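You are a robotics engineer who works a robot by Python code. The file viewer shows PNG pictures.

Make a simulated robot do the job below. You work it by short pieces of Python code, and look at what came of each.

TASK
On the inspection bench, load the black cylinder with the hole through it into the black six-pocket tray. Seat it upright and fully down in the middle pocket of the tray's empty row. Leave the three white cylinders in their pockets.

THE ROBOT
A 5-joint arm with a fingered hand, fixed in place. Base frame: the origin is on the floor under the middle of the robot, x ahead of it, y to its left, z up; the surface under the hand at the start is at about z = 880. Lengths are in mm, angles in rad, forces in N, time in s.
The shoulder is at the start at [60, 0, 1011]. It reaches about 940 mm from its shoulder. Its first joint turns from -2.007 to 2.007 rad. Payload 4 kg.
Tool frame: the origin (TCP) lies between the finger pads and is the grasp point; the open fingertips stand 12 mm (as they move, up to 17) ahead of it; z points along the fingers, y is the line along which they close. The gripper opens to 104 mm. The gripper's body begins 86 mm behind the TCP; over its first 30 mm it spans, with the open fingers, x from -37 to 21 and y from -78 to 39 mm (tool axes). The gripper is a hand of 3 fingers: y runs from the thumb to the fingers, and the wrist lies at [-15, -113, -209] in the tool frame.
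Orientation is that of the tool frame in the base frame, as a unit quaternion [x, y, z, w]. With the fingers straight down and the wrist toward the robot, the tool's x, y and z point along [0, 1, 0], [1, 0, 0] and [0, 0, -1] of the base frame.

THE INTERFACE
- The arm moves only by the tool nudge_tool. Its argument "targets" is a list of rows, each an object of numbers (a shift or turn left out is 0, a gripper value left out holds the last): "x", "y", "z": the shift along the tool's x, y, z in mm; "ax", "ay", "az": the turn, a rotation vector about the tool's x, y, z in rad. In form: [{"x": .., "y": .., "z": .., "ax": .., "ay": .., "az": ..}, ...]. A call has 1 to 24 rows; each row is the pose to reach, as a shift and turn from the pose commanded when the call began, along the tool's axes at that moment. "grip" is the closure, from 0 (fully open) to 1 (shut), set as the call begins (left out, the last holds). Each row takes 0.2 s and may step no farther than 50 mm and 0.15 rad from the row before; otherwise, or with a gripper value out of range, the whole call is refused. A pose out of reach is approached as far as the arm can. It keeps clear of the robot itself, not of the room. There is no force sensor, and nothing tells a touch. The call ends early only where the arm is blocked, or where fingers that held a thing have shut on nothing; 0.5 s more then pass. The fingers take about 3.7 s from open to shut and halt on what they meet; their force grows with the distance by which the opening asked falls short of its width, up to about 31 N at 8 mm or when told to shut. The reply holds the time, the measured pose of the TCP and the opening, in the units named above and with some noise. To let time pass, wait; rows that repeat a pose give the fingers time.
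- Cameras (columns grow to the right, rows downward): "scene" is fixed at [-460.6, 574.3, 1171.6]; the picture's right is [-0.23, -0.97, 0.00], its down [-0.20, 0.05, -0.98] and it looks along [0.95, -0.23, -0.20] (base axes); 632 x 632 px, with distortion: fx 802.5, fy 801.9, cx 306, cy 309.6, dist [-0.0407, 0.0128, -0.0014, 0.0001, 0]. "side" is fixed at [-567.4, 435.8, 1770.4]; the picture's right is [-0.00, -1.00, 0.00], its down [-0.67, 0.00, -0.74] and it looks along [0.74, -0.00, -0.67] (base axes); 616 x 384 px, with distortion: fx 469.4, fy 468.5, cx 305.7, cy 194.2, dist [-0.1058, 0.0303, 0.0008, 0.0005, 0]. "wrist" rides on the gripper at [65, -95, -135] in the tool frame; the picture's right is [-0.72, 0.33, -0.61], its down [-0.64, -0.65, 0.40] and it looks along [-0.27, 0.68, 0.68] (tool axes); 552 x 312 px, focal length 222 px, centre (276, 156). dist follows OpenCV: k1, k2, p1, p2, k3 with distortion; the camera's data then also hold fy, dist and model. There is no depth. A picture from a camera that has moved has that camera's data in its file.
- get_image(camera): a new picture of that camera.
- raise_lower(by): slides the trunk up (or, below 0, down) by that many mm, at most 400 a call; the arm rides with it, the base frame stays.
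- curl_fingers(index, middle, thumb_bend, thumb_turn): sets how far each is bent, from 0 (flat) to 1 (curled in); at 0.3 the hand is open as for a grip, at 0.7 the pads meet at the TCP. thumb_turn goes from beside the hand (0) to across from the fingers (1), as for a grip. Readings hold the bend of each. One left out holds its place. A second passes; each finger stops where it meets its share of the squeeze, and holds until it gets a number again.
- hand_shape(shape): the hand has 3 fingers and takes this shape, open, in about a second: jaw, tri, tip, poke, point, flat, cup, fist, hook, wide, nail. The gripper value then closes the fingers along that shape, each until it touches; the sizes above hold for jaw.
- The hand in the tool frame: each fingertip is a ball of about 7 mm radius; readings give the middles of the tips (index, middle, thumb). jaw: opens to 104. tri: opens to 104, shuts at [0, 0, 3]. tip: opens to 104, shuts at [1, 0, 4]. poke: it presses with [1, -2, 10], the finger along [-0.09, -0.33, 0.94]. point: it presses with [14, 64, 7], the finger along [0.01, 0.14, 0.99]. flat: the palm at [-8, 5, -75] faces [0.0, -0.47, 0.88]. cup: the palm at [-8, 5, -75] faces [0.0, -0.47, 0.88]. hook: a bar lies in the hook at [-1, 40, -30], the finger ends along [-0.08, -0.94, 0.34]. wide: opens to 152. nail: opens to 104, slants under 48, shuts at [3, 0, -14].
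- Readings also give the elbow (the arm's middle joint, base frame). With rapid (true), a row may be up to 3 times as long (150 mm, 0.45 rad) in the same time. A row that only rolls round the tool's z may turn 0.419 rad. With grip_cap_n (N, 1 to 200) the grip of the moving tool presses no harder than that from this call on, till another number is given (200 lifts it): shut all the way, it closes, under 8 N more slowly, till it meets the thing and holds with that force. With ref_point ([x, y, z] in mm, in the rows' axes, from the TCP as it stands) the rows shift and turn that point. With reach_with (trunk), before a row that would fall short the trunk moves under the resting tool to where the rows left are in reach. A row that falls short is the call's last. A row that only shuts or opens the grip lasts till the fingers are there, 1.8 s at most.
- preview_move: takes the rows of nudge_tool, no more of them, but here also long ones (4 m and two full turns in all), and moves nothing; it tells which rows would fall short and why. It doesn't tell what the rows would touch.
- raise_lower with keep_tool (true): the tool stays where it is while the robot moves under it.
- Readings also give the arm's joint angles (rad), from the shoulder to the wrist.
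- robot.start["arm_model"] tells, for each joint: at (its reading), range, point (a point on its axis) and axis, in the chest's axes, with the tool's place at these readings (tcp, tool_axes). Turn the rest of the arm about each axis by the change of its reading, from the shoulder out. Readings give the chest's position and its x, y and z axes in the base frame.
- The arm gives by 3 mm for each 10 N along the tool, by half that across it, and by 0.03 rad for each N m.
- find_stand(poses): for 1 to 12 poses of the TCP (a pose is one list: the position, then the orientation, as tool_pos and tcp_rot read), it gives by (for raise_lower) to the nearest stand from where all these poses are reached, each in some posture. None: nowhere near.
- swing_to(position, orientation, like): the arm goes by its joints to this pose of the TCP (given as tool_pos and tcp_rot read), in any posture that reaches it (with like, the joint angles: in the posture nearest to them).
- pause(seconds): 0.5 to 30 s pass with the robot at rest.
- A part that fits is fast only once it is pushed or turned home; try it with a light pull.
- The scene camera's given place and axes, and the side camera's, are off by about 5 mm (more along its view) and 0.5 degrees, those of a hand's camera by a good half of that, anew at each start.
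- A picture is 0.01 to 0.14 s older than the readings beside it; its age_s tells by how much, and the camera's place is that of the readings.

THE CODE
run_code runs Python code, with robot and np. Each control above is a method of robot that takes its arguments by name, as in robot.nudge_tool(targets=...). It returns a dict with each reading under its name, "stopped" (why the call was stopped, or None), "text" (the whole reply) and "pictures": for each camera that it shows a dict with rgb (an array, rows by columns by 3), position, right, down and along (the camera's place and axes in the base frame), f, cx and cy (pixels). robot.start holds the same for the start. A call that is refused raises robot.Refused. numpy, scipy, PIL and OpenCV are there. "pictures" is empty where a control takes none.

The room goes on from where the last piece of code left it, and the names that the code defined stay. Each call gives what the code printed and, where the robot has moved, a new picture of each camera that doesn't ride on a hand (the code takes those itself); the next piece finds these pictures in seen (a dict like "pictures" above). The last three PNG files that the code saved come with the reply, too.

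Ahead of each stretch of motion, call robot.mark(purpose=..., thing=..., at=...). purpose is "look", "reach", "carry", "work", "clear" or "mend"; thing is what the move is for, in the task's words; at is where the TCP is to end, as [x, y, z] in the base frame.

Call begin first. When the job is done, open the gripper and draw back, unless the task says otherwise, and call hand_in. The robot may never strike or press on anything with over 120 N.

Request:
begin()

```text
The code runs in /workdir/runs/start0.
clock: 0.0
tool_pos: [364.5, 234.9, 1019.0]
tcp_rot: [0.464, 0.886, 0.002, -0.004]
grip_width: 103.3
shape: jaw
bend: [0.3, 0.3, 0.3, 0.97]
fingertips: [[6.6, 57.8, 2.6], [-10.7, 58.7, 3.5], [-0.5, -58.4, 2.1]]
joint angles: [-0.618, -0.302, 0.0, 2.314, 0.0, 0.483, 0.016]
elbow: [5.9, -38.6, 1347.5]
trunk travel left (down, up): [-524.0, 466.0]
chest position: [0.1, 0.5, 1010.6]
chest axes: [[1.0, 0.0, 0.0], [0.0, 1.0, -0.0001], [0.0, 0.0001, 1.0]]
at 0 s; pictures: scene, side
```

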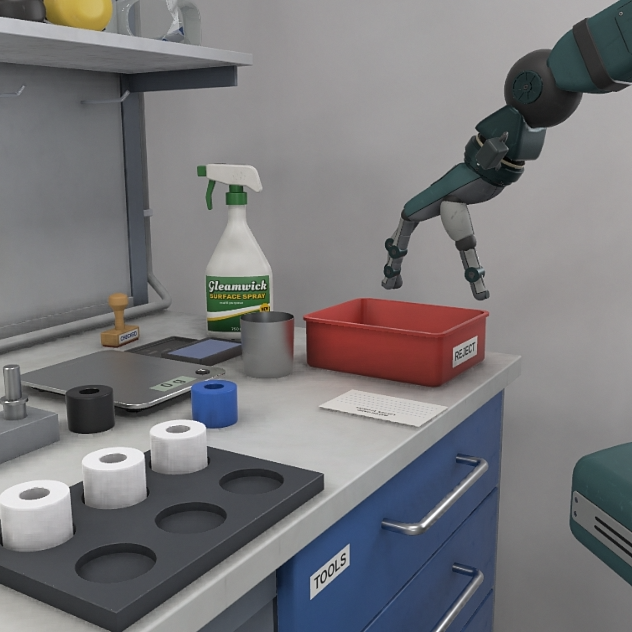

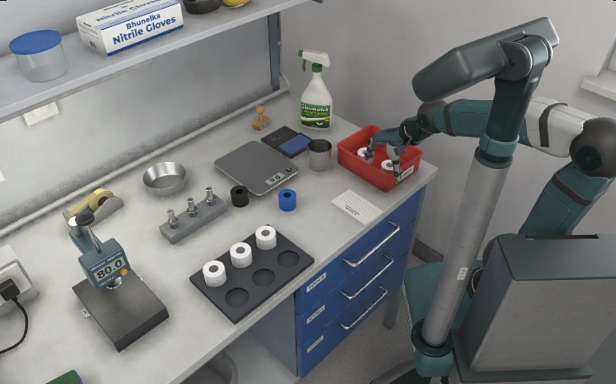

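```python
import numpy as np, cv2, json
from PIL import Image
s=robot.start
for k,v in s.items():
    if k!='pictures': print(k, v)
for k,p in s['pictures'].items():
    print(k,{a:(b if a!='rgb' else b.shape) for a,b in p.items()})
def crop(p,box,sc,name):
    im=Image.fromarray(p['rgb'] if isinstance(p,dict) else p).crop(box)
    im=im.resize((im.width*sc,im.height*sc),Image.BICUBIC); im.save(name)
crop(s['pictures']['scene'],(0,340,340,632),4,'a.png')
crop(s['pictures']['side'],(150,130,390,330),5,'b.png')
w=robot.get_image(camera='wrist')
print(w.keys())
pw=w['pictures']['wrist']
print({a:(b if a!='rgb' else b.shape) for a,b in pw.items()})
crop(pw,(0,0,552,312),2,'c.png')
```

```text
stopped None
text clock: 0.0
tool_pos: [364.5, 234.9, 1019.0]
tcp_rot: [0.464, 0.886, 0.002, -0.004]
grip_width: 103.3
shape: jaw
bend: [0.3, 0.3, 0.3, 0.97]
fingertips: [[6.6, 57.8, 2.6], [-10.7, 58.7, 3.5], [-0.5, -58.4, 2.1]]
joint angles: [-0.618, -0.302, 0.0, 2.314, 0.0, 0.483, 0.016]
elbow: [5.9, -38.6, 1347.5]
trunk travel left (down, up): [-524.0, 466.0]
chest position: [0.1, 0.5, 1010.6]
chest axes: [[1.0, 0.0, 0.0], [0.0, 1.0, -0.0001], [0.0, 0.0001, 1.0]]
clock 0.0
tool_pos [364.5, 234.9, 1019.0]
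tcp_rot [0.464, 0.886, 0.002, -0.004]
grip_width 103.3
shape jaw
bend [0.3, 0.3, 0.3, 0.97]
fingertips [[6.6, 57.8, 2.6], [-10.7, 58.7, 3.5], [-0.5, -58.4, 2.1]]
joint angles [-0.618, -0.302, 0.0, 2.314, 0.0, 0.483, 0.016]
elbow [5.9, -38.6, 1347.5]
trunk travel left (down, up) [-524.0, 466.0]
chest position [0.1, 0.5, 1010.6]
chest axes [[1.0, 0.0, 0.0], [0.0, 1.0, -0.0001], [0.0, 0.0001, 1.0]]
arm_model {'at': [-0.61837, -0.30281, 0.0, 2.31466, 0.0, 0.48398, 0.01501], 'range': [[-1.95477, 1.95477], [-0.31416, 2.70526], [0.0, 0.0], [0.03491, 2.56563], [0.0, 0.0], [-2.00713, 2.00713], [-3.00197, 3.00197]], 'point': [[60.0, -0.1, -99.9], [60.0, -0.1, 0.1], [35.3, -17.7, 97.2], [6.6, -38.1, 335.1], [103.2, 30.6, 320.5], [280.9, 157.0, 217.5], [315.3, 181.5, 161.6]], 'axis': [[0.0, 0.0001, -1.0], [-0.5797, 0.8148, 0.0001], [0.0, 0.0, 0.0], [-0.5797, 0.8148, 0.0001], [0.0, 0.0, 0.0], [-0.5797, 0.8148, 0.0001], [0.4903, 0.3489, -0.7987]], 'slides': [False, False, False, False, False, False, False], 'tcp': [364.5, 235.7, 8.4], 'tool_axes': [[-0.5698, 0.8217, 0.0091], [0.8217, 0.5699, -0.0001], [-0.0053, 0.0074, -1.0]]}
scene {'position': array([-460.6,  574.3, 1171.6]), 'right': array([-0.2299, -0.9732,  0.    ]), 'down': array([-0.1982,  0.0468, -0.979 ]), 'along': array([ 0.9528, -0.2251, -0.2037]), 'f': 802.5, 'cx': 306.0, 'cy': 309.6, 'fy': 801.9, 'dist': array([-0.0407,  0.0128, -0.0014,  0.0001,  0.    ]), 'model': 'radial', 'age_s': 0.114, 'rgb': (632, 632, 3)}
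wrist {'position': array([ 250. ,  232.8, 1154.2]), 'right': array([ 0.6806, -0.4093,  0.6077]), 'down': array([-0.1728, -0.8958, -0.4097]), 'along': array([ 0.7119,  0.1738, -0.6804]), 'f': 222.3, 'cx': 276.0, 'cy': 156.0, 'age_s': 0.041, 'rgb': (312, 552, 3)}
side {'position': array([-567.4,  435.8, 1770.4]), 'right': array([-7.e-04, -1.e+00,  0.e+00]), 'down': array([-6.706e-01,  4.000e-04, -7.418e-01]), 'along': array([ 7.418e-01, -5.000e-04, -6.706e-01]), 'f': 469.4, 'cx': 305.7, 'cy': 194.2, 'fy': 468.5, 'dist': array([-0.1058,  0.0303,  0.0008,  0.0005,  0.    ]), 'model': 'radial', 'age_s': 0.09, 'rgb': (384, 616, 3)}
dict_keys(['stopped', 'text', 'taken', 'pictures'])
{'position': array([ 250. ,  232.8, 1154.2]), 'right': array([ 0.6806, -0.4093,  0.6077]), 'down': array([-0.1728, -0.8958, -0.4097]), 'along': array([ 0.7119,  0.1738, -0.6804]), 'f': 222.3, 'cx': 276.0, 'cy': 156.0, 'age_s': 0.041, 'rgb': (312, 552, 3)}
at 0 s; pictures: a.png, b.png, c.png
```

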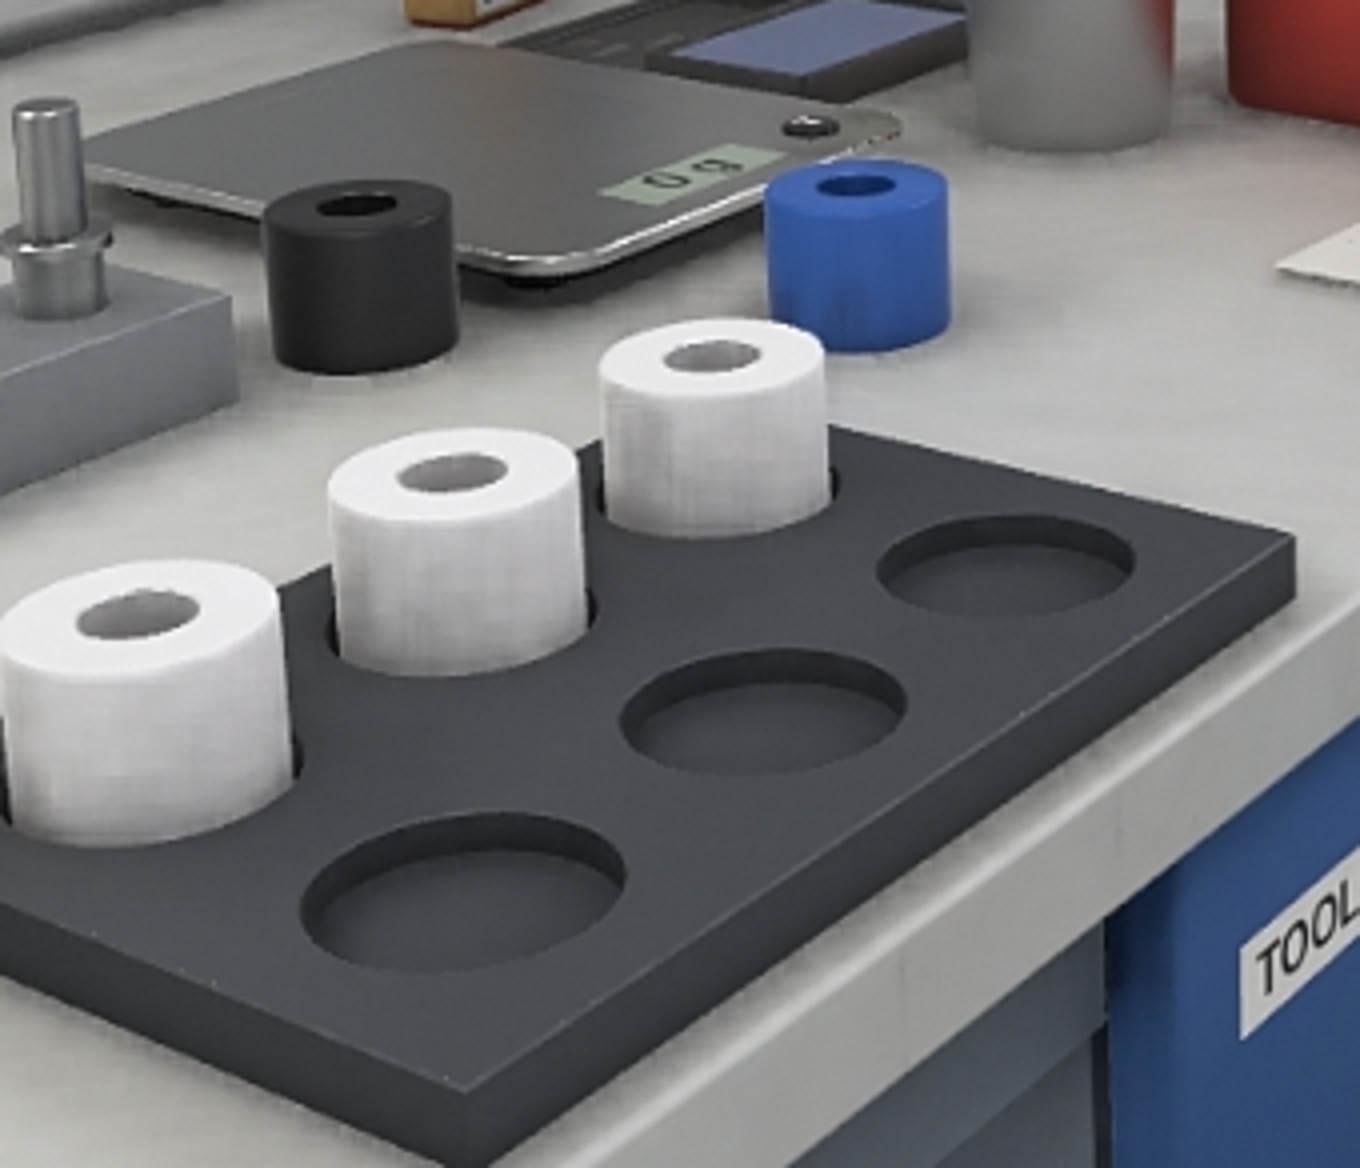

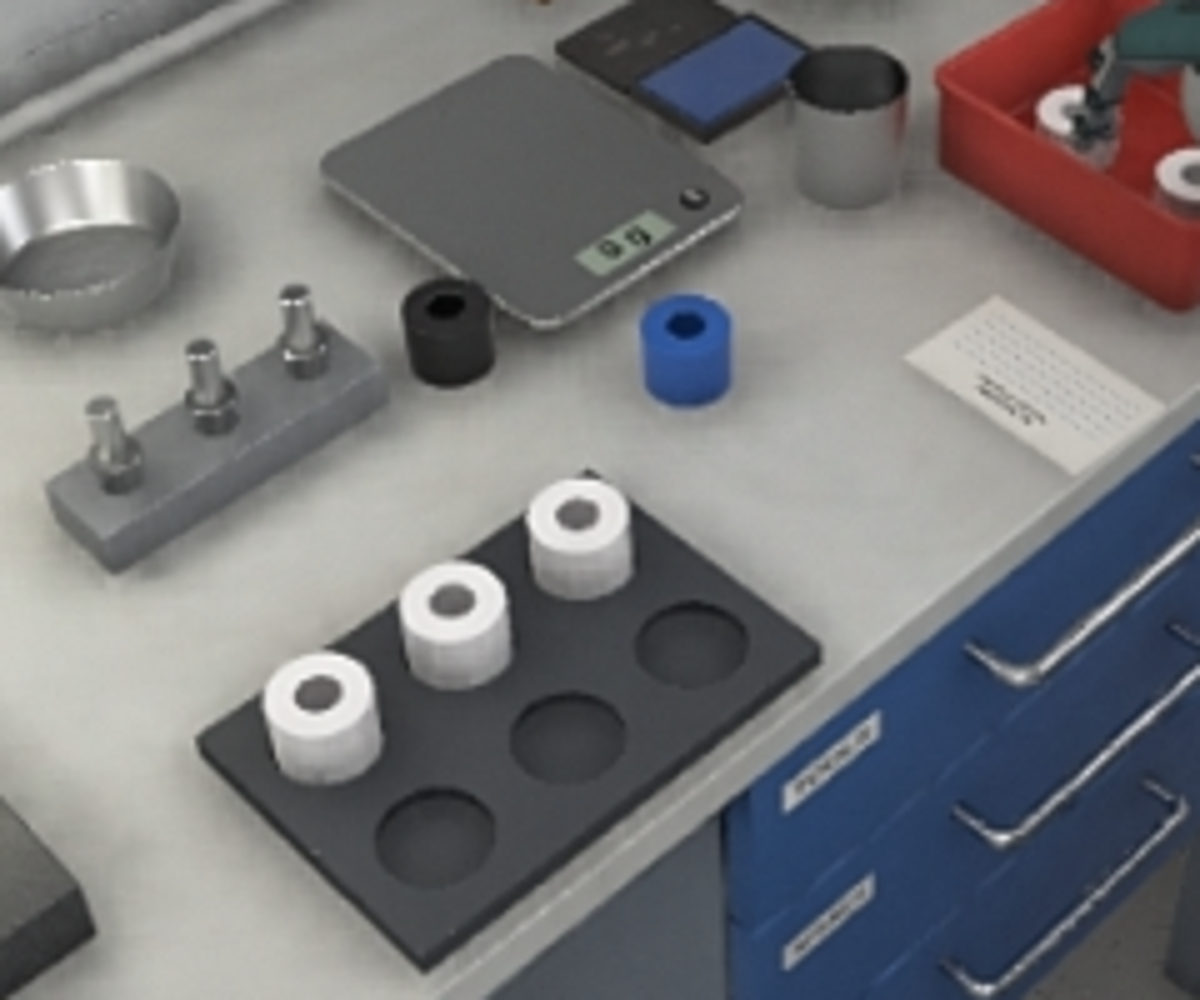

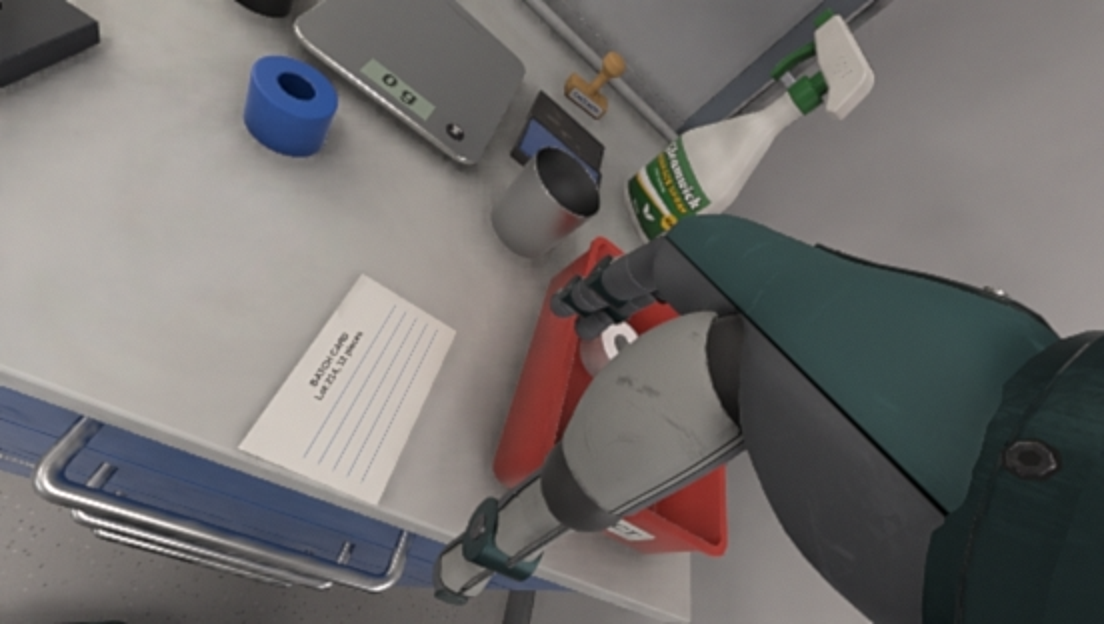

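```python
from scipy.spatial.transform import Rotation as Rot
from scipy.optimize import least_squares
P0=s['pictures']
def Kof(p): return np.array([[p['f'],0,p['cx']],[0,p.get('fy',p['f']),p['cy']],[0,0,1.]])
def Rof(p):
    R=np.array([p['right'],p['down'],p['along']],float)
    u,_,vt=np.linalg.svd(R); return u@vt
def dist(p): return np.array(p.get('dist',np.zeros(5)),float)
def ray(p,uv):
    n=cv2.undistortPoints(np.array([[uv]],float),Kof(p),dist(p))[0,0]
    d=Rof(p).T@np.array([n[0],n[1],1]); return d/np.linalg.norm(d)
def onz(p,uv,z):
    d=ray(p,uv); o=np.array(p['position']); return o+d*(z-o[2])/d[2]
def proj(p,X):
    X=np.atleast_2d(np.array(X,float)); Xc=(X-p['position'])@Rof(p).T
    return cv2.projectPoints(Xc,np.zeros(3),np.zeros(3),Kof(p),dist(p))[0][:,0]
def tri(obs):
    A=np.zeros((3,3));b=np.zeros(3)
    for p,uv in obs:
        d=ray(p,uv);M=np.eye(3)-np.outer(d,d);A+=M;b+=M@p['position']
    X=np.linalg.solve(A,b)
    return X,[np.round(proj(p,X)[0]-uv,1) for p,uv in obs]
sc=lambda x,y:np.array([(x+.5)/4-.5,340+(y+.5)/4-.5])
sd=lambda x,y:np.array([150+(x+.5)/5-.5,130+(y+.5)/5-.5])
wr=lambda x,y:np.array([(x+.5)/2-.5,(y+.5)/2-.5])
S,D,W=P0['scene'],P0['side'],P0['wrist']
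pts={'black top':(sc(357,205),sd(446,305)),'blue top':(sc(855,184),sd(685,324)),
'w1':(sc(138,613),sd(318,692)),'w2':(sc(452,472),sd(453,600)),'w3':(sc(712,355),sd(577,513)),
'p1':(sc(463,891),sd(435,837)),'p2':(sc(763,711),sd(568,738)),'p3':(sc(1006,566),sd(692,643)),
'c_near':(sc(466,1094),sd(424,958)),'c_right':(sc(1294,535),sd(821,651))}
for k,(a,b) in pts.items():
    print(k,*tri([(S,a),(D,b)]))
print(tri([(S,sc(855,184)),(D,sd(685,324)),(W,wr(296,86))]))
print(tri([(S,sc(855,184)),(W,wr(296,86))]))
print(tri([(D,sd(685,324)),(W,wr(296,86))]))
print('card', tri([(S,sc(1277,266)),(D,sd(904,357)),(W,wr(363,274))]))
```

```text
black top [396.99427863 615.88325049 911.08008436] [array([-3.6, -0.6]), array([1.4, 0.3])]
blue top [377.33035081 483.52357674 914.02887427] [array([-3.3, -0.8]), array([1.3, 0.4])]
w1 [117.53887616 646.2673752  920.4284839 ] [array([-4.1, -0.5]), array([1.3, 0.2])]
w2 [173.49309625 589.37559125 920.90958066] [array([-3.3, -0.6]), array([1.1, 0.3])]
w3 [229.47515998 532.85032892 921.75409808] [array([-3.6, -0.8]), array([1.3, 0.4])]
p1 [ 58.46514208 589.24027157 889.66063572] [array([-3.8, -0.7]), array([1.1, 0.3])]
p2 [114.18307264 532.4734906  890.48920588] [array([-3.3, -0.8]), array([1.1, 0.4])]
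p3 [172.46577813 475.68697926 889.8980405 ] [array([-3.2, -0.9]), array([1.1, 0.5])]
c_near [ -5.05634783 588.30008198 889.73483778] [array([-2.9, -0.5]), array([0.8, 0.2])]
c_right [163.75888302 413.82475687 894.43790688] [array([-2.4, -0.8]), array([0.8, 0.4])]
(array([369.49809267, 483.6783033 , 917.42192782]), [array([-2.7, -1.8]), array([1.1, 1.5]), array([ 1.5, -0.6])])
(array([366.99294769, 481.65014409, 916.79502612]), [array([-0.5, -0.7]), array([-0.2,  0.7])])
(array([370.26770618, 485.47896209, 917.86561049]), [array([0.5, 1.1]), array([ 1.8, -1.8])])
card (array([384.16621935, 362.9832555 , 879.93276936]), [array([-2.8, -1.5]), array([1.3, 1.3]), array([ 0.9, -0.8])])
at 0 s; pictures: none, as the robot has not moved
```

```python
def grab(cam,n=4):
    ps=[robot.get_image(camera=cam)['pictures'][cam] for _ in range(n)]
    p=dict(ps[-1]); p['f32']=np.mean([q['rgb'].astype(np.float32) for q in ps],0); p['rgb']=np.clip(p['f32']+.5,0,255).astype(np.uint8)
    for k in ('position','right','down','along'): p[k]=np.mean([q[k] for q in ps],0)
    p['pos_sd']=np.std([q['position'] for q in ps],0)
    return p
S0=grab('scene',6);D0=grab('side',6);W0=grab('wrist',6)
print(W0['pos_sd'],W0['position'])
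am=s['arm_model']
def fk(q,chest=np.array([0,0,1010.6])):
    p=np.array(am['tcp'],float);R=np.array(am['tool_axes'],float).T
    u,_,vt=np.linalg.svd(R);R=u@vt
    for i in range(6,-1,-1):
        a=np.array(am['axis'][i],float)
        if np.linalg.norm(a)<.5: continue
        Q=Rot.from_rotvec(a/np.linalg.norm(a)*(q[i]-am['at'][i])).as_matrix();c=np.array(am['point'][i])
        p=Q@(p-c)+c;R=Q@R
    return p+chest,R
print(fk(s['joint angles']),Rot.from_quat(s['tcp_rot']).as_matrix())
q=list(am['at']);q[6]=0;print(fk(q))
for k,uv,z in [('scale corner',sd(540,325),893),('scale left',sd(320,165),893),('scale right',sd(745,205),893),('block c1',sd(387,368),908),('block c2',sd(325,320),908),('block c3',sd(110,540),908),('cup',sd(850,78),955)]:
    print(k,onz(D,uv,z))
print('bolt',tri([(S,sc(46,104)),(D,sd(294,292))]))
print('block',tri([(S,sc(230,296)),(D,sd(387,368))]))
print('cup',tri([(S,np.array([267,316.5])),(D,sd(850,78))]))
crop(S0,(40,360,260,480),6,'a.png')
crop(S0,(360,180,520,320),7,'b.png')
crop(D0,(0,0,616,384),2,'c.png')
```

```text
[0.00000000e+00 2.84217094e-14 0.00000000e+00] [ 250.   232.8 1154.2]
(array([ 364.92541469,  235.87032068, 1019.10628979]), array([[-5.68897973e-01,  8.22393246e-01, -4.94412392e-03],
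       [ 8.22350821e-01,  5.68919022e-01,  8.38288215e-03],
       [ 9.70683181e-03,  7.03200296e-04, -9.99952640e-01]])) [[-5.69510313e-01  8.21967546e-01 -5.23036813e-03]
 [ 8.21935556e-01  5.69534305e-01  7.25373683e-03]
 [ 8.94121034e-03 -1.67947600e-04 -9.99960012e-01]]
(array([ 364.65611362,  235.16280047, 1018.86116639]), array([[-5.79682638e-01,  8.14842335e-01, -9.17981417e-05],
       [ 8.14842337e-01,  5.79682641e-01,  1.87950083e-05],
       [ 6.85287577e-05, -6.39058723e-05, -9.99999996e-01]]))
scale corner [401.59366525 569.24734857 893.        ]
scale left [546.3689005  713.94802288 893.        ]
scale right [507.29611545 456.03175625 893.        ]
block c1 [350.56022652 646.9678531  908.        ]
block c2 [389.25499987 686.15999235 908.        ]
block c3 [224.35067875 771.50132609 908.        ]
cup [549.35105199 394.26370213 955.        ]
bolt (array([359.83839378, 688.57787319, 953.88027361]), [array([-4. , -0.5]), array([1.5, 0.2])])
block (array([357.83736565, 646.02990026, 900.55013003]), [array([-2.7, -0.4]), array([1. , 0.2])])
cup (array([555.66933511, 390.55723741, 948.77092146]), [array([-2.7, -0.7]), array([1.2, 0.4])])
at 0 s; pictures: a.png, b.png, c.png
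```

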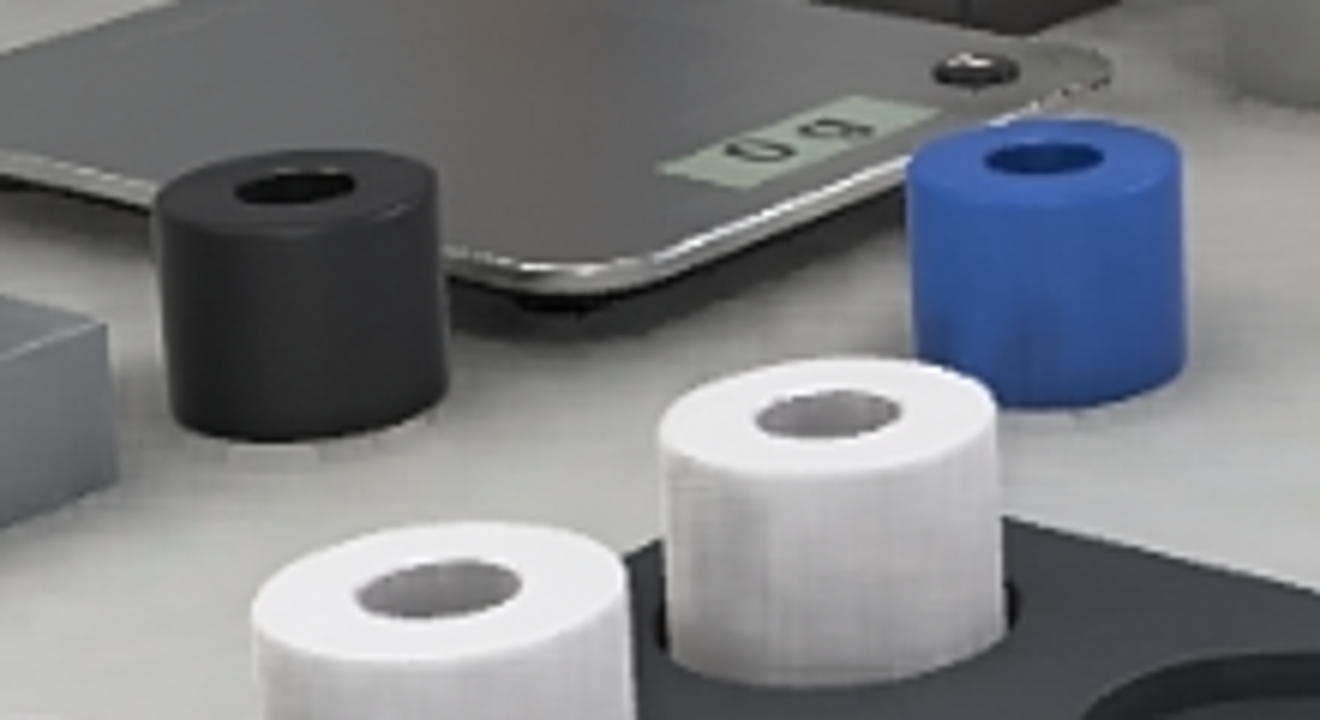

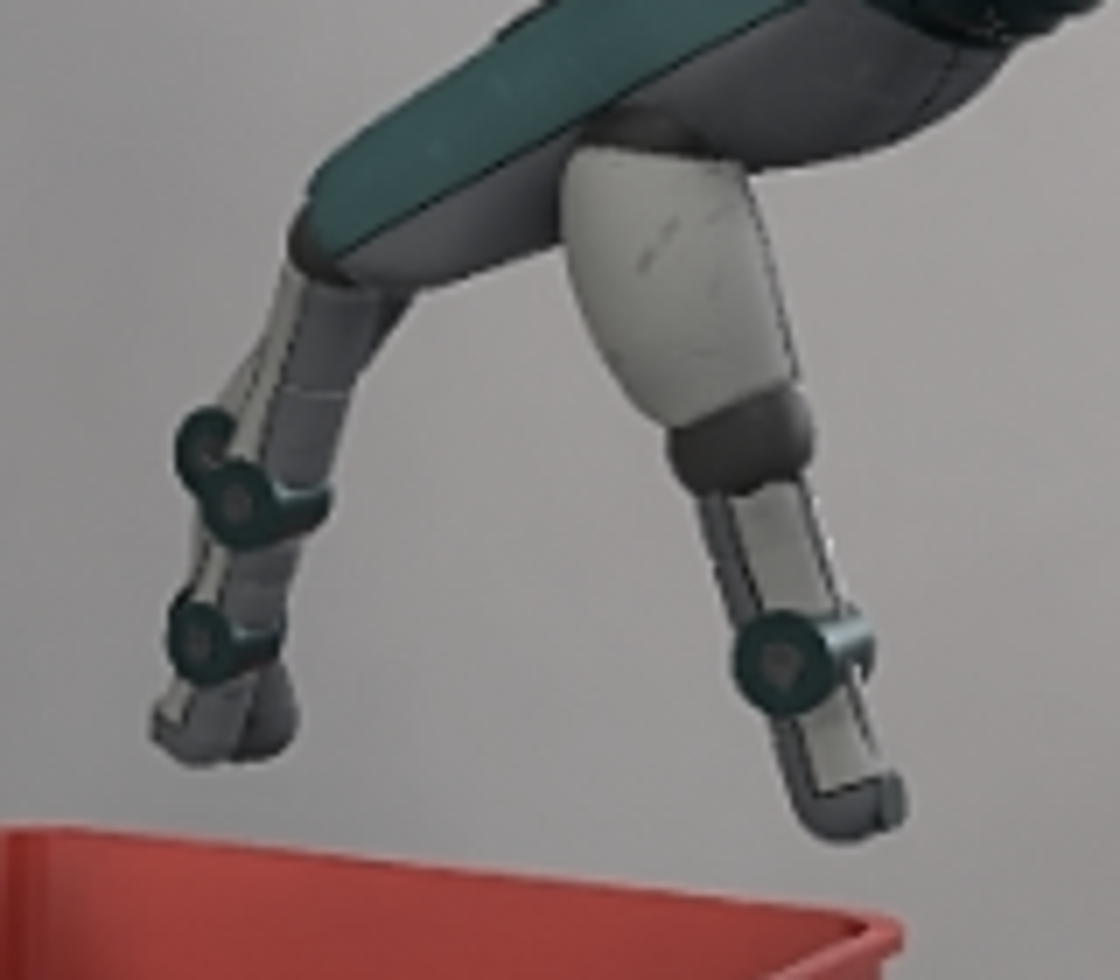

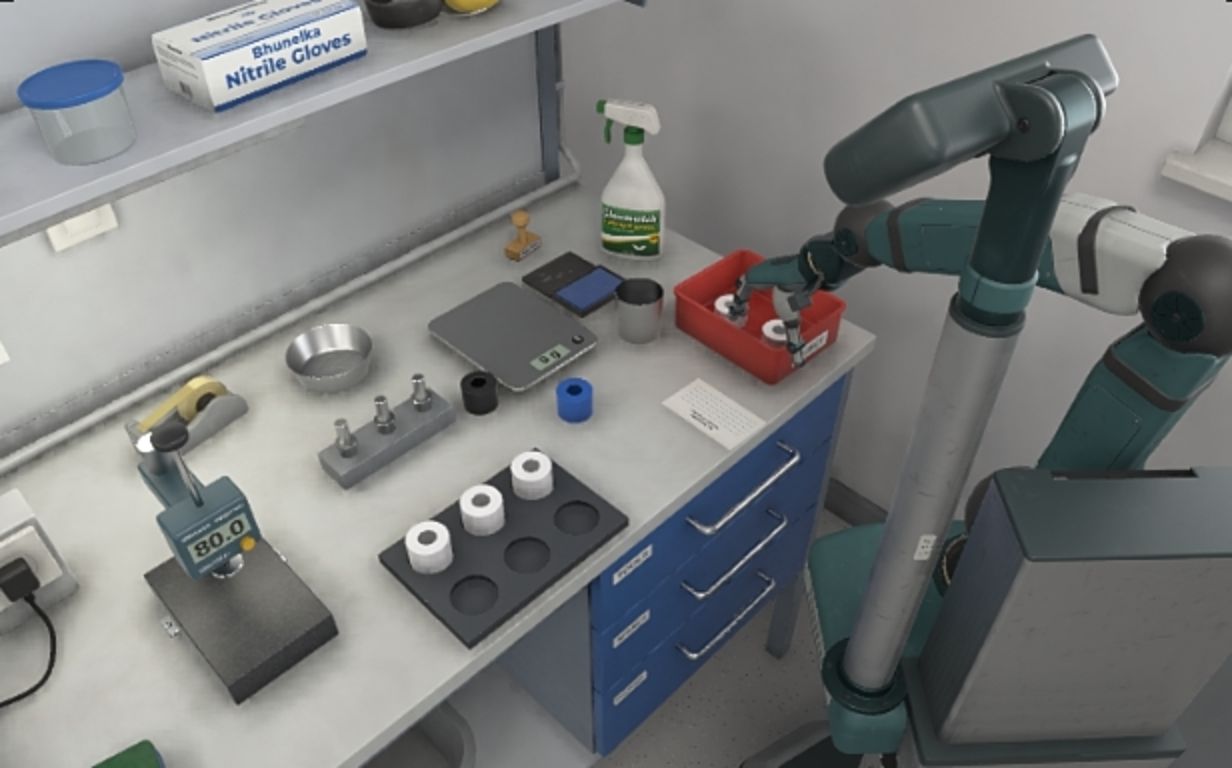

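```python
def Rdown(p):
    v=np.array(p[:2],float)-[60,0.0]; r=np.linalg.norm(v)
    a=np.arctan2(v[1],v[0])-np.arcsin(15.1/r)
    return np.array([[-np.sin(a),np.cos(a),0],[np.cos(a),np.sin(a),0],[0,0,-1.]]).T
def rows_for(poses,p0,R0):
    rows=[]
    for p,R in poses:
        d=R0.T@(np.array(p)-p0); rv=Rot.from_matrix(R0.T@R).as_rotvec()
        rows.append(dict(zip(('x','y','z','ax','ay','az'),[float(v) for v in np.r_[d,rv]])))
    return rows
def ease(n): 
    t=np.arange(1,n+1)/n; return t*t*(3-2*t)
cmd_p=np.array(s['tool_pos'],float); cmd_R=Rot.from_quat(s['tcp_rot']).as_matrix()
goal=np.array([391,613,985.])
poses=[]
for t in ease(13):
    p=cmd_p+(goal-cmd_p)*t; p[2]=cmd_p[2]+(goal[2]-cmd_p[2])*t**2
    poses.append((p,Rdown(p)))
rows=rows_for(poses,cmd_p,cmd_R)
print(rows[-1])
print(robot.preview_move(targets=rows)['text'])
extra=[(p,Rdown(p)) for p in ([391,613,910],[391,613,990],[114,532,990],[114,532,915])]
print(robot.preview_move(targets=rows_for(poses+extra,cmd_p,cmd_R))['text'])
print('shelf',tri([(S,np.array([251,54.])),(D,np.array([323,0.]))]))
```

```text
{'x': 295.3778093234912, 'y': 237.12877102344078, 'z': 36.602673565847475, 'ax': 0.0018380546211652974, 'ay': -0.00882885745903365, 'az': -0.4480702146205018}
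every row is in reach
fingertips at the last pose, as now bent (base frame): [[414.0, 667.0, 982.0], [429.0, 660.0, 981.0], [362.0, 563.0, 983.0]]
every row is in reach
fingertips at the last pose, as now bent (base frame): [[115.0, 591.0, 912.0], [132.0, 590.0, 911.0], [106.0, 474.0, 913.0]]
shelf (array([ 764.16187817,  377.61193816, 1303.62716054]), [array([-5.9, -1.8]), array([3., 1.])])
at 0 s; pictures: scene, side
```

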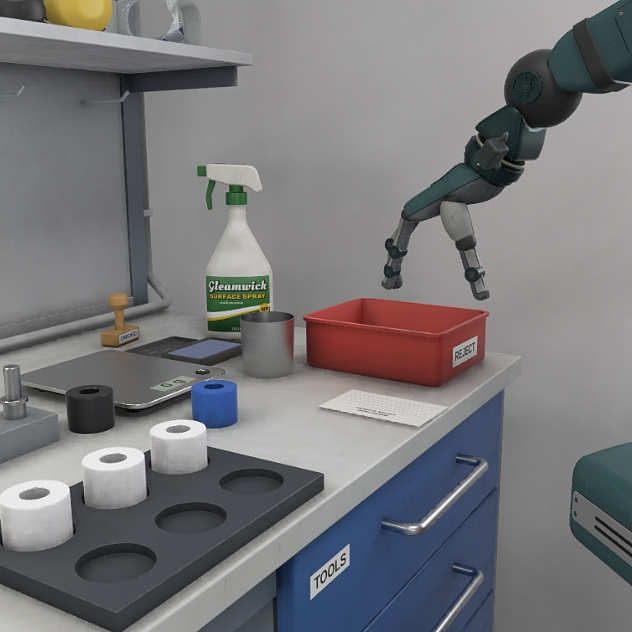

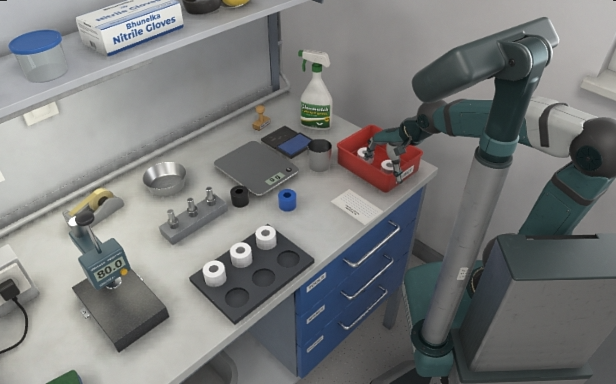

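```python
robot.mark(purpose='reach',thing='black cylinder with the hole through it',at=[391,613,910])
r=robot.nudge_tool(targets=rows,grip=0.2)
print(r['text'])
cmd_p,cmd_R=poses[-1]
r1=r
S1=grab('scene',6);D1=grab('side',6);W1=grab('wrist',6)
print(W1['pos_sd'],W1['position'])
def rep(r):
    R=Rot.from_quat(r['tcp_rot']).as_matrix()
    print('pos err',np.round(np.array(r['tool_pos'])-cmd_p,2),'rot err (tool)',np.round(Rot.from_matrix(cmd_R.T@R).as_rotvec(),4),'z axis',np.round(R[:,2],4))
    p,R2=fk(r['joint angles'],np.array([0,0,r['chest position'][2]])); print('fk',np.round(p,1),np.round(R2[:,2],4))
rep(r)
crop(W1,(0,0,552,312),3,'a.png')
crop(S1,(0,250,260,480),5,'b.png')
```

```text
clock: 3.0
tool_pos: [390.6, 614.8, 984.6]
tcp_rot: [0.258, 0.966, -0.002, -0.001]
grip_width: 84.1
shape: jaw
bend: [0.38, 0.38, 0.38, 0.99]
fingertips: [[6.2, 48.5, 3.9], [-10.6, 49.4, 3.2], [-0.3, -50.3, 2.9]]
joint angles: [-1.056, 0.644, 0.0, 1.215, 0.0, 0.639, 0.005]
elbow: [175.2, 206.2, 1261.3]
joints allow a turn about the tool's z of: [0.0, 0.0]
trunk travel left (down, up): [-524.0, 466.0]
chest position: [0.1, 0.7, 1010.6]
chest axes: [[1.0, 0.0, 0.0], [0.0, 1.0, -0.0003], [0.0, 0.0003, 1.0]]
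[0.00000000e+00 1.13686838e-13 0.00000000e+00] [ 288.7  564.8 1121. ]
pos err [-0.4  1.8 -0.4] rot err (tool) [0.0044 0.0009 0.0052] z axis [-0.003  -0.0033 -1.    ]
fk [390.  614.4 985.2] [-3.7e-03 -4.0e-04 -1.0e+00]
at 3 s; pictures: scene, side, a.png, b.png
```

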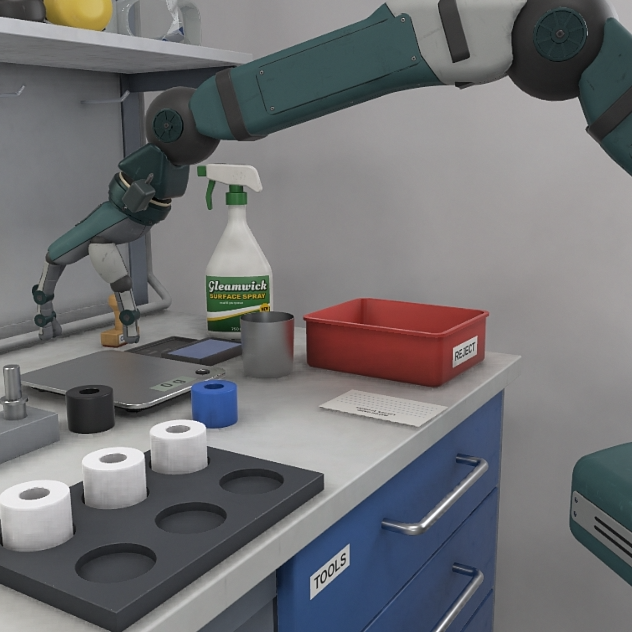

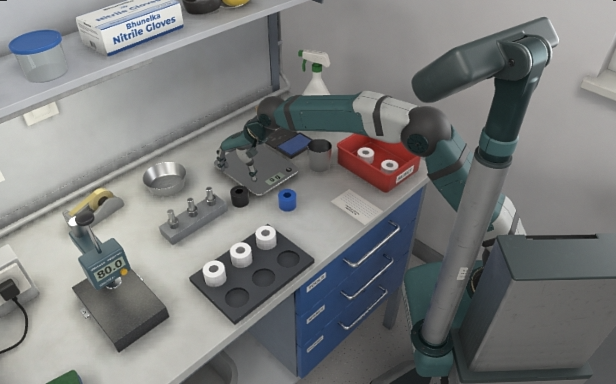

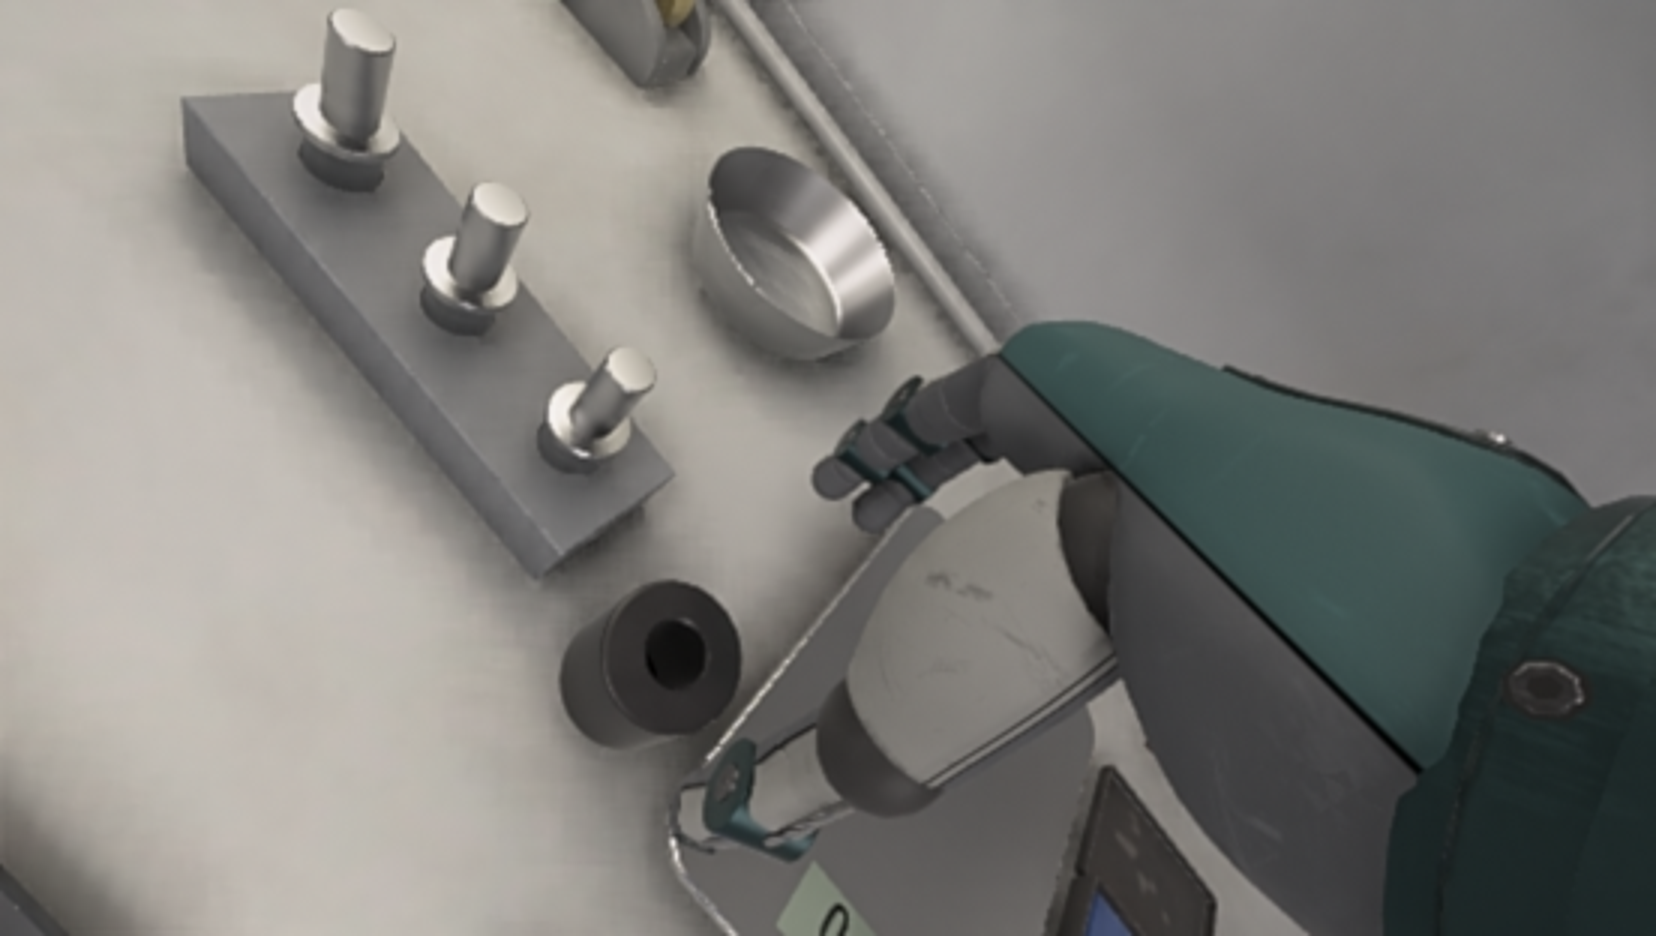

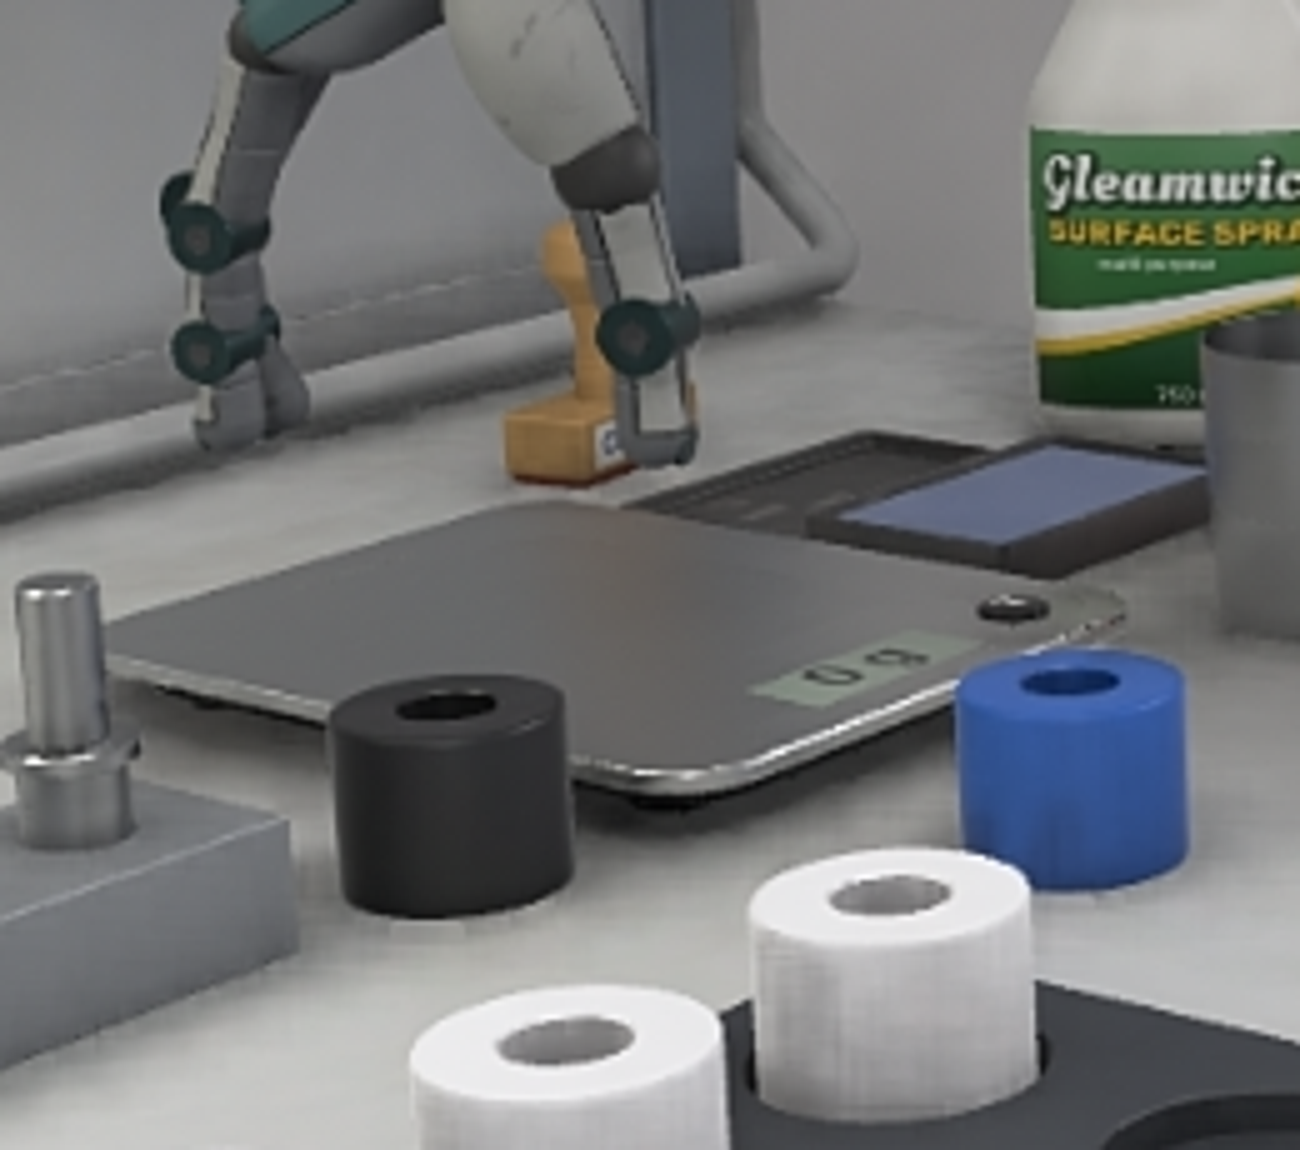

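```python
def corr(p,d):
    q=dict(p);R=Rof(p)
    q['position']=np.array(p['position'])+R.T@d[:3]
    R2=Rot.from_rotvec(d[3:6]).as_matrix()@R
    q['right'],q['down'],q['along']=R2;return q
w3=lambda x,y:np.array([(x+.5)/3-.5,(y+.5)/3-.5])
s5=lambda x,y:np.array([(x+.5)/5-.5,250+(y+.5)/5-.5])
s7=lambda x,y:np.array([360+(x+.5)/7-.5,180+(y+.5)/7-.5])
def tips(r):
    R=Rot.from_quat(r['tcp_rot']).as_matrix();return np.array(r['fingertips'])@R.T+r['tool_pos']
T0,T1=tips(s),tips(r1)
print(proj(W1,T1)*3+1, (proj(S1,T1)-[0,250])*5+2,(proj(S0,T0)-[360,180])*7+3)
feat={'black':[('S',s5(447,706)),('D',sd(446,305)),('W1',w3(675,653))],
'blue':[('S',s5(1070,681)),('D',sd(685,324)),('W0',wr(296,86))],
'bolt3':[('S',s5(58,581)),('D',sd(294,292)),('W1',w3(631,369))],
'bolt2':[('D',sd(201,347)),('W1',w3(501,205))],
'bolt1':[('D',sd(101,405)),('W1',w3(362,30))],
'blk1':[('S',s5(289,819)),('D',sd(387,368)),('W1',w3(560,556))],
'blk1b':[('S',s5(298,948)),('W1',w3(537,579))],
'card1':[('S',sc(1277,266)),('D',sd(904,357)),('W0',wr(363,274))],
'card2':[('S',np.array([352,389.5])),('D',sd(996,294)),('W0',wr(457,331))],
'card3':[('S',np.array([447.5,406.5])),('D',sd(1166,408)),('W0',wr(378,503))],
'card4':[('S',np.array([418,426.])),('D',sd(1074,474)),('W0',wr(239,447))],
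}
for k in ('w1','w2','w3','p1','p2','p3'): feat[k]=[('S',pts[k][0]),('D',pts[k][1])]
known=[('W1',T1[0],w3(833,478),.7),('W1',T1[1],w3(873,512),.7),('S',T1[0],s5(226,418),1.5),('S',T1[2],s5(655,432),1.5),('S',T0[2],s7(842,795),1.5),('S',T0[0],s7(203,722),1.5)]
names=list(feat)
raw={'S':S0,'D':D0,'W0':W0,'W1':W1}
def cams(x):
    return {'S':corr(S0,x[0:6]),'D':corr(D0,x[6:12]),'W0':corr(W0,x[12:18]),'W1':corr(W1,x[12:18])}
sig=np.r_[[3,3,7],[.006]*3,[3,3,7],[.006]*3,[2,2,3],[.0035]*3]
def res(x):
    C=cams(x);X=dict(zip(names,x[18:].reshape(-1,3)));o=[x[:18]/sig]
    for k in names:
        for c,uv in feat[k]: o.append((proj(C[c],X[k])[0]-uv)/.5)
    for c,P,uv,sg in known:o.append((proj(C[c],P)[0]-uv)/sg)
    zt=X['blk1b'][2]
    o.append([(X[k][2]-zt-.5)/.5 for k in('card1','card2','card3','card4')]+[(zt-880)/4,(X['black'][2]-X['blue'][2])/.3]+[(X[a][2]-X[b][2])/.2 for a,b in(('w1','w2'),('w3','w2'),('p1','p2'),('p3','p2'))])
    return np.concatenate(o)
x0=np.r_[np.zeros(18),np.concatenate([tri([(raw[c],uv) for c,uv in feat[k]])[0] for k in names])]
sol=least_squares(res,x0,x_scale=np.r_[sig,np.ones(len(x0)-18)],loss='soft_l1')
np.set_printoptions(suppress=True,precision=3,linewidth=150)
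print(sol.cost,sol.x[:18].reshape(3,6))
cov=np.linalg.inv(sol.jac.T@sol.jac);sdv=np.sqrt(np.diag(cov))
for i,k in enumerate(names):print(k,sol.x[18+3*i:21+3*i],sdv[18+3*i:21+3*i])
print(np.round(sol.fun,1))
xb=sol.x.copy();C=cams(xb)
```

```text
[[837.29268622 469.88509989]
 [877.25617289 500.93208336]
 [713.51790977 790.8804318 ]] [[198.31746071 387.10608831]
 [240.63129449 367.09461356]
 [627.29873158 404.92251702]] [[189.57352536 701.78965341]
 [246.55816306 694.56877638]
 [832.35027924 778.22441876]]
9.078830484866716 [[ 0.793 -0.734 -9.252 -0.004  0.005 -0.011]
 [-0.375  0.081 -8.33   0.001 -0.001 -0.004]
 [ 1.101 -2.694  0.362 -0.001 -0.001 -0.004]]
black [387.238 617.954 919.388] [1.209 0.752 1.091]
blue [370.057 485.602 919.396] [1.49  0.772 1.082]
bolt3 [349.367 689.934 962.638] [1.121 0.868 1.078]
bolt2 [306.996 732.083 963.02 ] [1.158 1.76  1.866]
bolt1 [264.007 775.067 963.12 ] [1.19  1.793 1.669]
blk1 [350.603 649.086 908.538] [1.152 0.786 1.196]
blk1b [351.629 649.775 880.529] [1.173 0.812 1.08 ]
card1 [384.73  364.57  881.129] [1.382 0.779 1.12 ]
card2 [437.211 309.511 881.011] [1.516 0.798 1.147]
card3 [344.587 223.061 881.015] [1.302 0.807 1.144]
card4 [291.934 278.574 881.107] [1.232 0.804 1.115]
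w1 [110.469 648.764 926.635] [2.233 0.943 1.447]
w2 [166.871 592.153 926.639] [2.381 0.845 1.438]
w3 [223.762 535.183 926.645] [2.589 0.794 1.438]
p1 [ 53.13  592.262 893.893] [2.23  0.945 1.707]
p2 [109.955 535.363 893.891] [2.443 0.875 1.699]
p3 [166.8   478.451 893.878] [2.661 0.877 1.698]
[ 0.3 -0.2 -1.3 -0.6  0.8 -1.9 -0.1  0.  -1.2  0.2 -0.2 -0.7  0.6 -1.3  0.1 -0.2 -0.3 -1.1  0.  -0.1 -0.1  0.1  0.  -0.   0.2  0.3  0.3  0.4  0.3
 -0.5 -0.2 -0.1  0.2  0.2  0.   0.1 -0.  -0.  -0.   0.   0.1  0.1  0.  -0.   0.2  0.2 -1.3 -1.  -0.1  0.1 -0.4 -0.5 -0.2  0.4 -0.5  0.1  0.4  0.
 -0.   0.4 -0.4 -0.3  0.2  0.3 -0.1  0.3  0.   0.1  0.1 -0.9 -0.1  0.   0.7  0.2  0.2  0.6  0.1 -0.8 -0.  -0.1  0.1  0.1  0.1 -0.  -0.4 -0.  -0.1
  0.1  0.3 -0.1  0.   0.  -0.1 -0.1  0.1  0.2 -0.2 -0.4  0.1 -0.2 -0.3  0.3  0.1  0.5  0.2 -1.1  0.6  0.1 -0.1 -0.  -0.2 -0.3  0.1  0.   0.2 -0.
 -0.   0.2  0.1 -0.  -0.   0.   0.  -0.1]
at 3 s; pictures: none, as the robot has not moved
```

```python
blk=np.array([387.2,618.0,908.])
Rg=Rdown(blk)
goal=blk-Rg@np.array([-1.6,-0.5,0])
now_p=np.array([390.3,614.6,984.9]); now_R=cmd_R@Rot.from_rotvec([0.003,0.0,0.003]).as_matrix()
poses=[]
for t in ease(7):
    p=now_p+(goal-now_p)*min(1,t*1.8); p[2]=now_p[2]+(goal[2]-now_p[2])*t
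    poses.append((p,Rdown(p)))
robot.mark(purpose='reach',thing='black cylinder with the hole through it',at=[round(float(v),1) for v in goal])
r=robot.nudge_tool(targets=rows_for(poses,now_p,now_R))
cmd_p,cmd_R=poses[-1]
print(goal);print(r['text']);rep(r);r2=r
S2=grab('scene',6);D2=grab('side',4);W2=grab('wrist',6)
def circ(c,rad,a0=0,a1=2*np.pi,n=72,R=np.eye(3)):
    a=np.linspace(a0,a1,n,endpoint=False);return np.array(c)+rad*np.c_[np.cos(a),np.sin(a),0*a]@R.T
def over(p,box,scl,sets,name,gamma=1.):
    im=(255*(p['rgb']/255.)**gamma).astype(np.uint8)
    im=Image.fromarray(im).crop(box);im=np.array(im.resize((im.width*scl,im.height*scl),Image.BICUBIC))
    for X,col in sets:
        for u in (proj(p,X)-box[:2]+.5)*scl-.5:
            if np.all(np.abs(u)<1e4): cv2.circle(im,(int(round(u[0])),int(round(u[1]))),1,col,-1)
    Image.fromarray(im).save(name)
sets=[(circ([387.2,618,919.5],25),(255,0,0)),(circ([387.2,618,919.5],10,n=30),(255,0,0)),(circ([387.2,618,880],25),(0,255,0)),(tips(r),(255,255,0))]
over(corr(W2,xb[12:18]),(170,100,370,300),5,sets,'a.png')
over(corr(S2,xb[0:6]),(0,320,180,460),6,sets,'b.png')
```

```text
[386.046 619.216 908.   ]
clock: 4.9
tool_pos: [385.7, 618.7, 908.6]
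tcp_rot: [0.251, 0.968, -0.001, 0.0]
grip_width: 84.1
shape: jaw
bend: [0.38, 0.38, 0.38, 0.99]
fingertips: [[6.2, 48.5, 3.9], [-10.6, 49.4, 3.2], [-0.3, -50.3, 2.9]]
joint angles: [-1.065, 0.719, 0.0, 1.312, 0.0, 0.466, 0.0]
elbow: [183.5, 221.0, 1243.4]
joints allow a turn about the tool's z of: [0.0, 0.0]
trunk travel left (down, up): [-524.0, 466.0]
chest position: [0.1, 0.6, 1010.6]
chest axes: [[1.0, 0.0, 0.0], [0.0, 1.0, -0.0002], [0.0, 0.0002, 1.0]]
pos err [-0.35 -0.52  0.6 ] rot err (tool) [ 0.002 -0.001  0.001] z axis [-0.001 -0.002 -1.   ]
fk [385.5 618.9 908. ] [-0.001 -0.001 -1.   ]
at 5 s; pictures: scene, side, a.png, b.png
```

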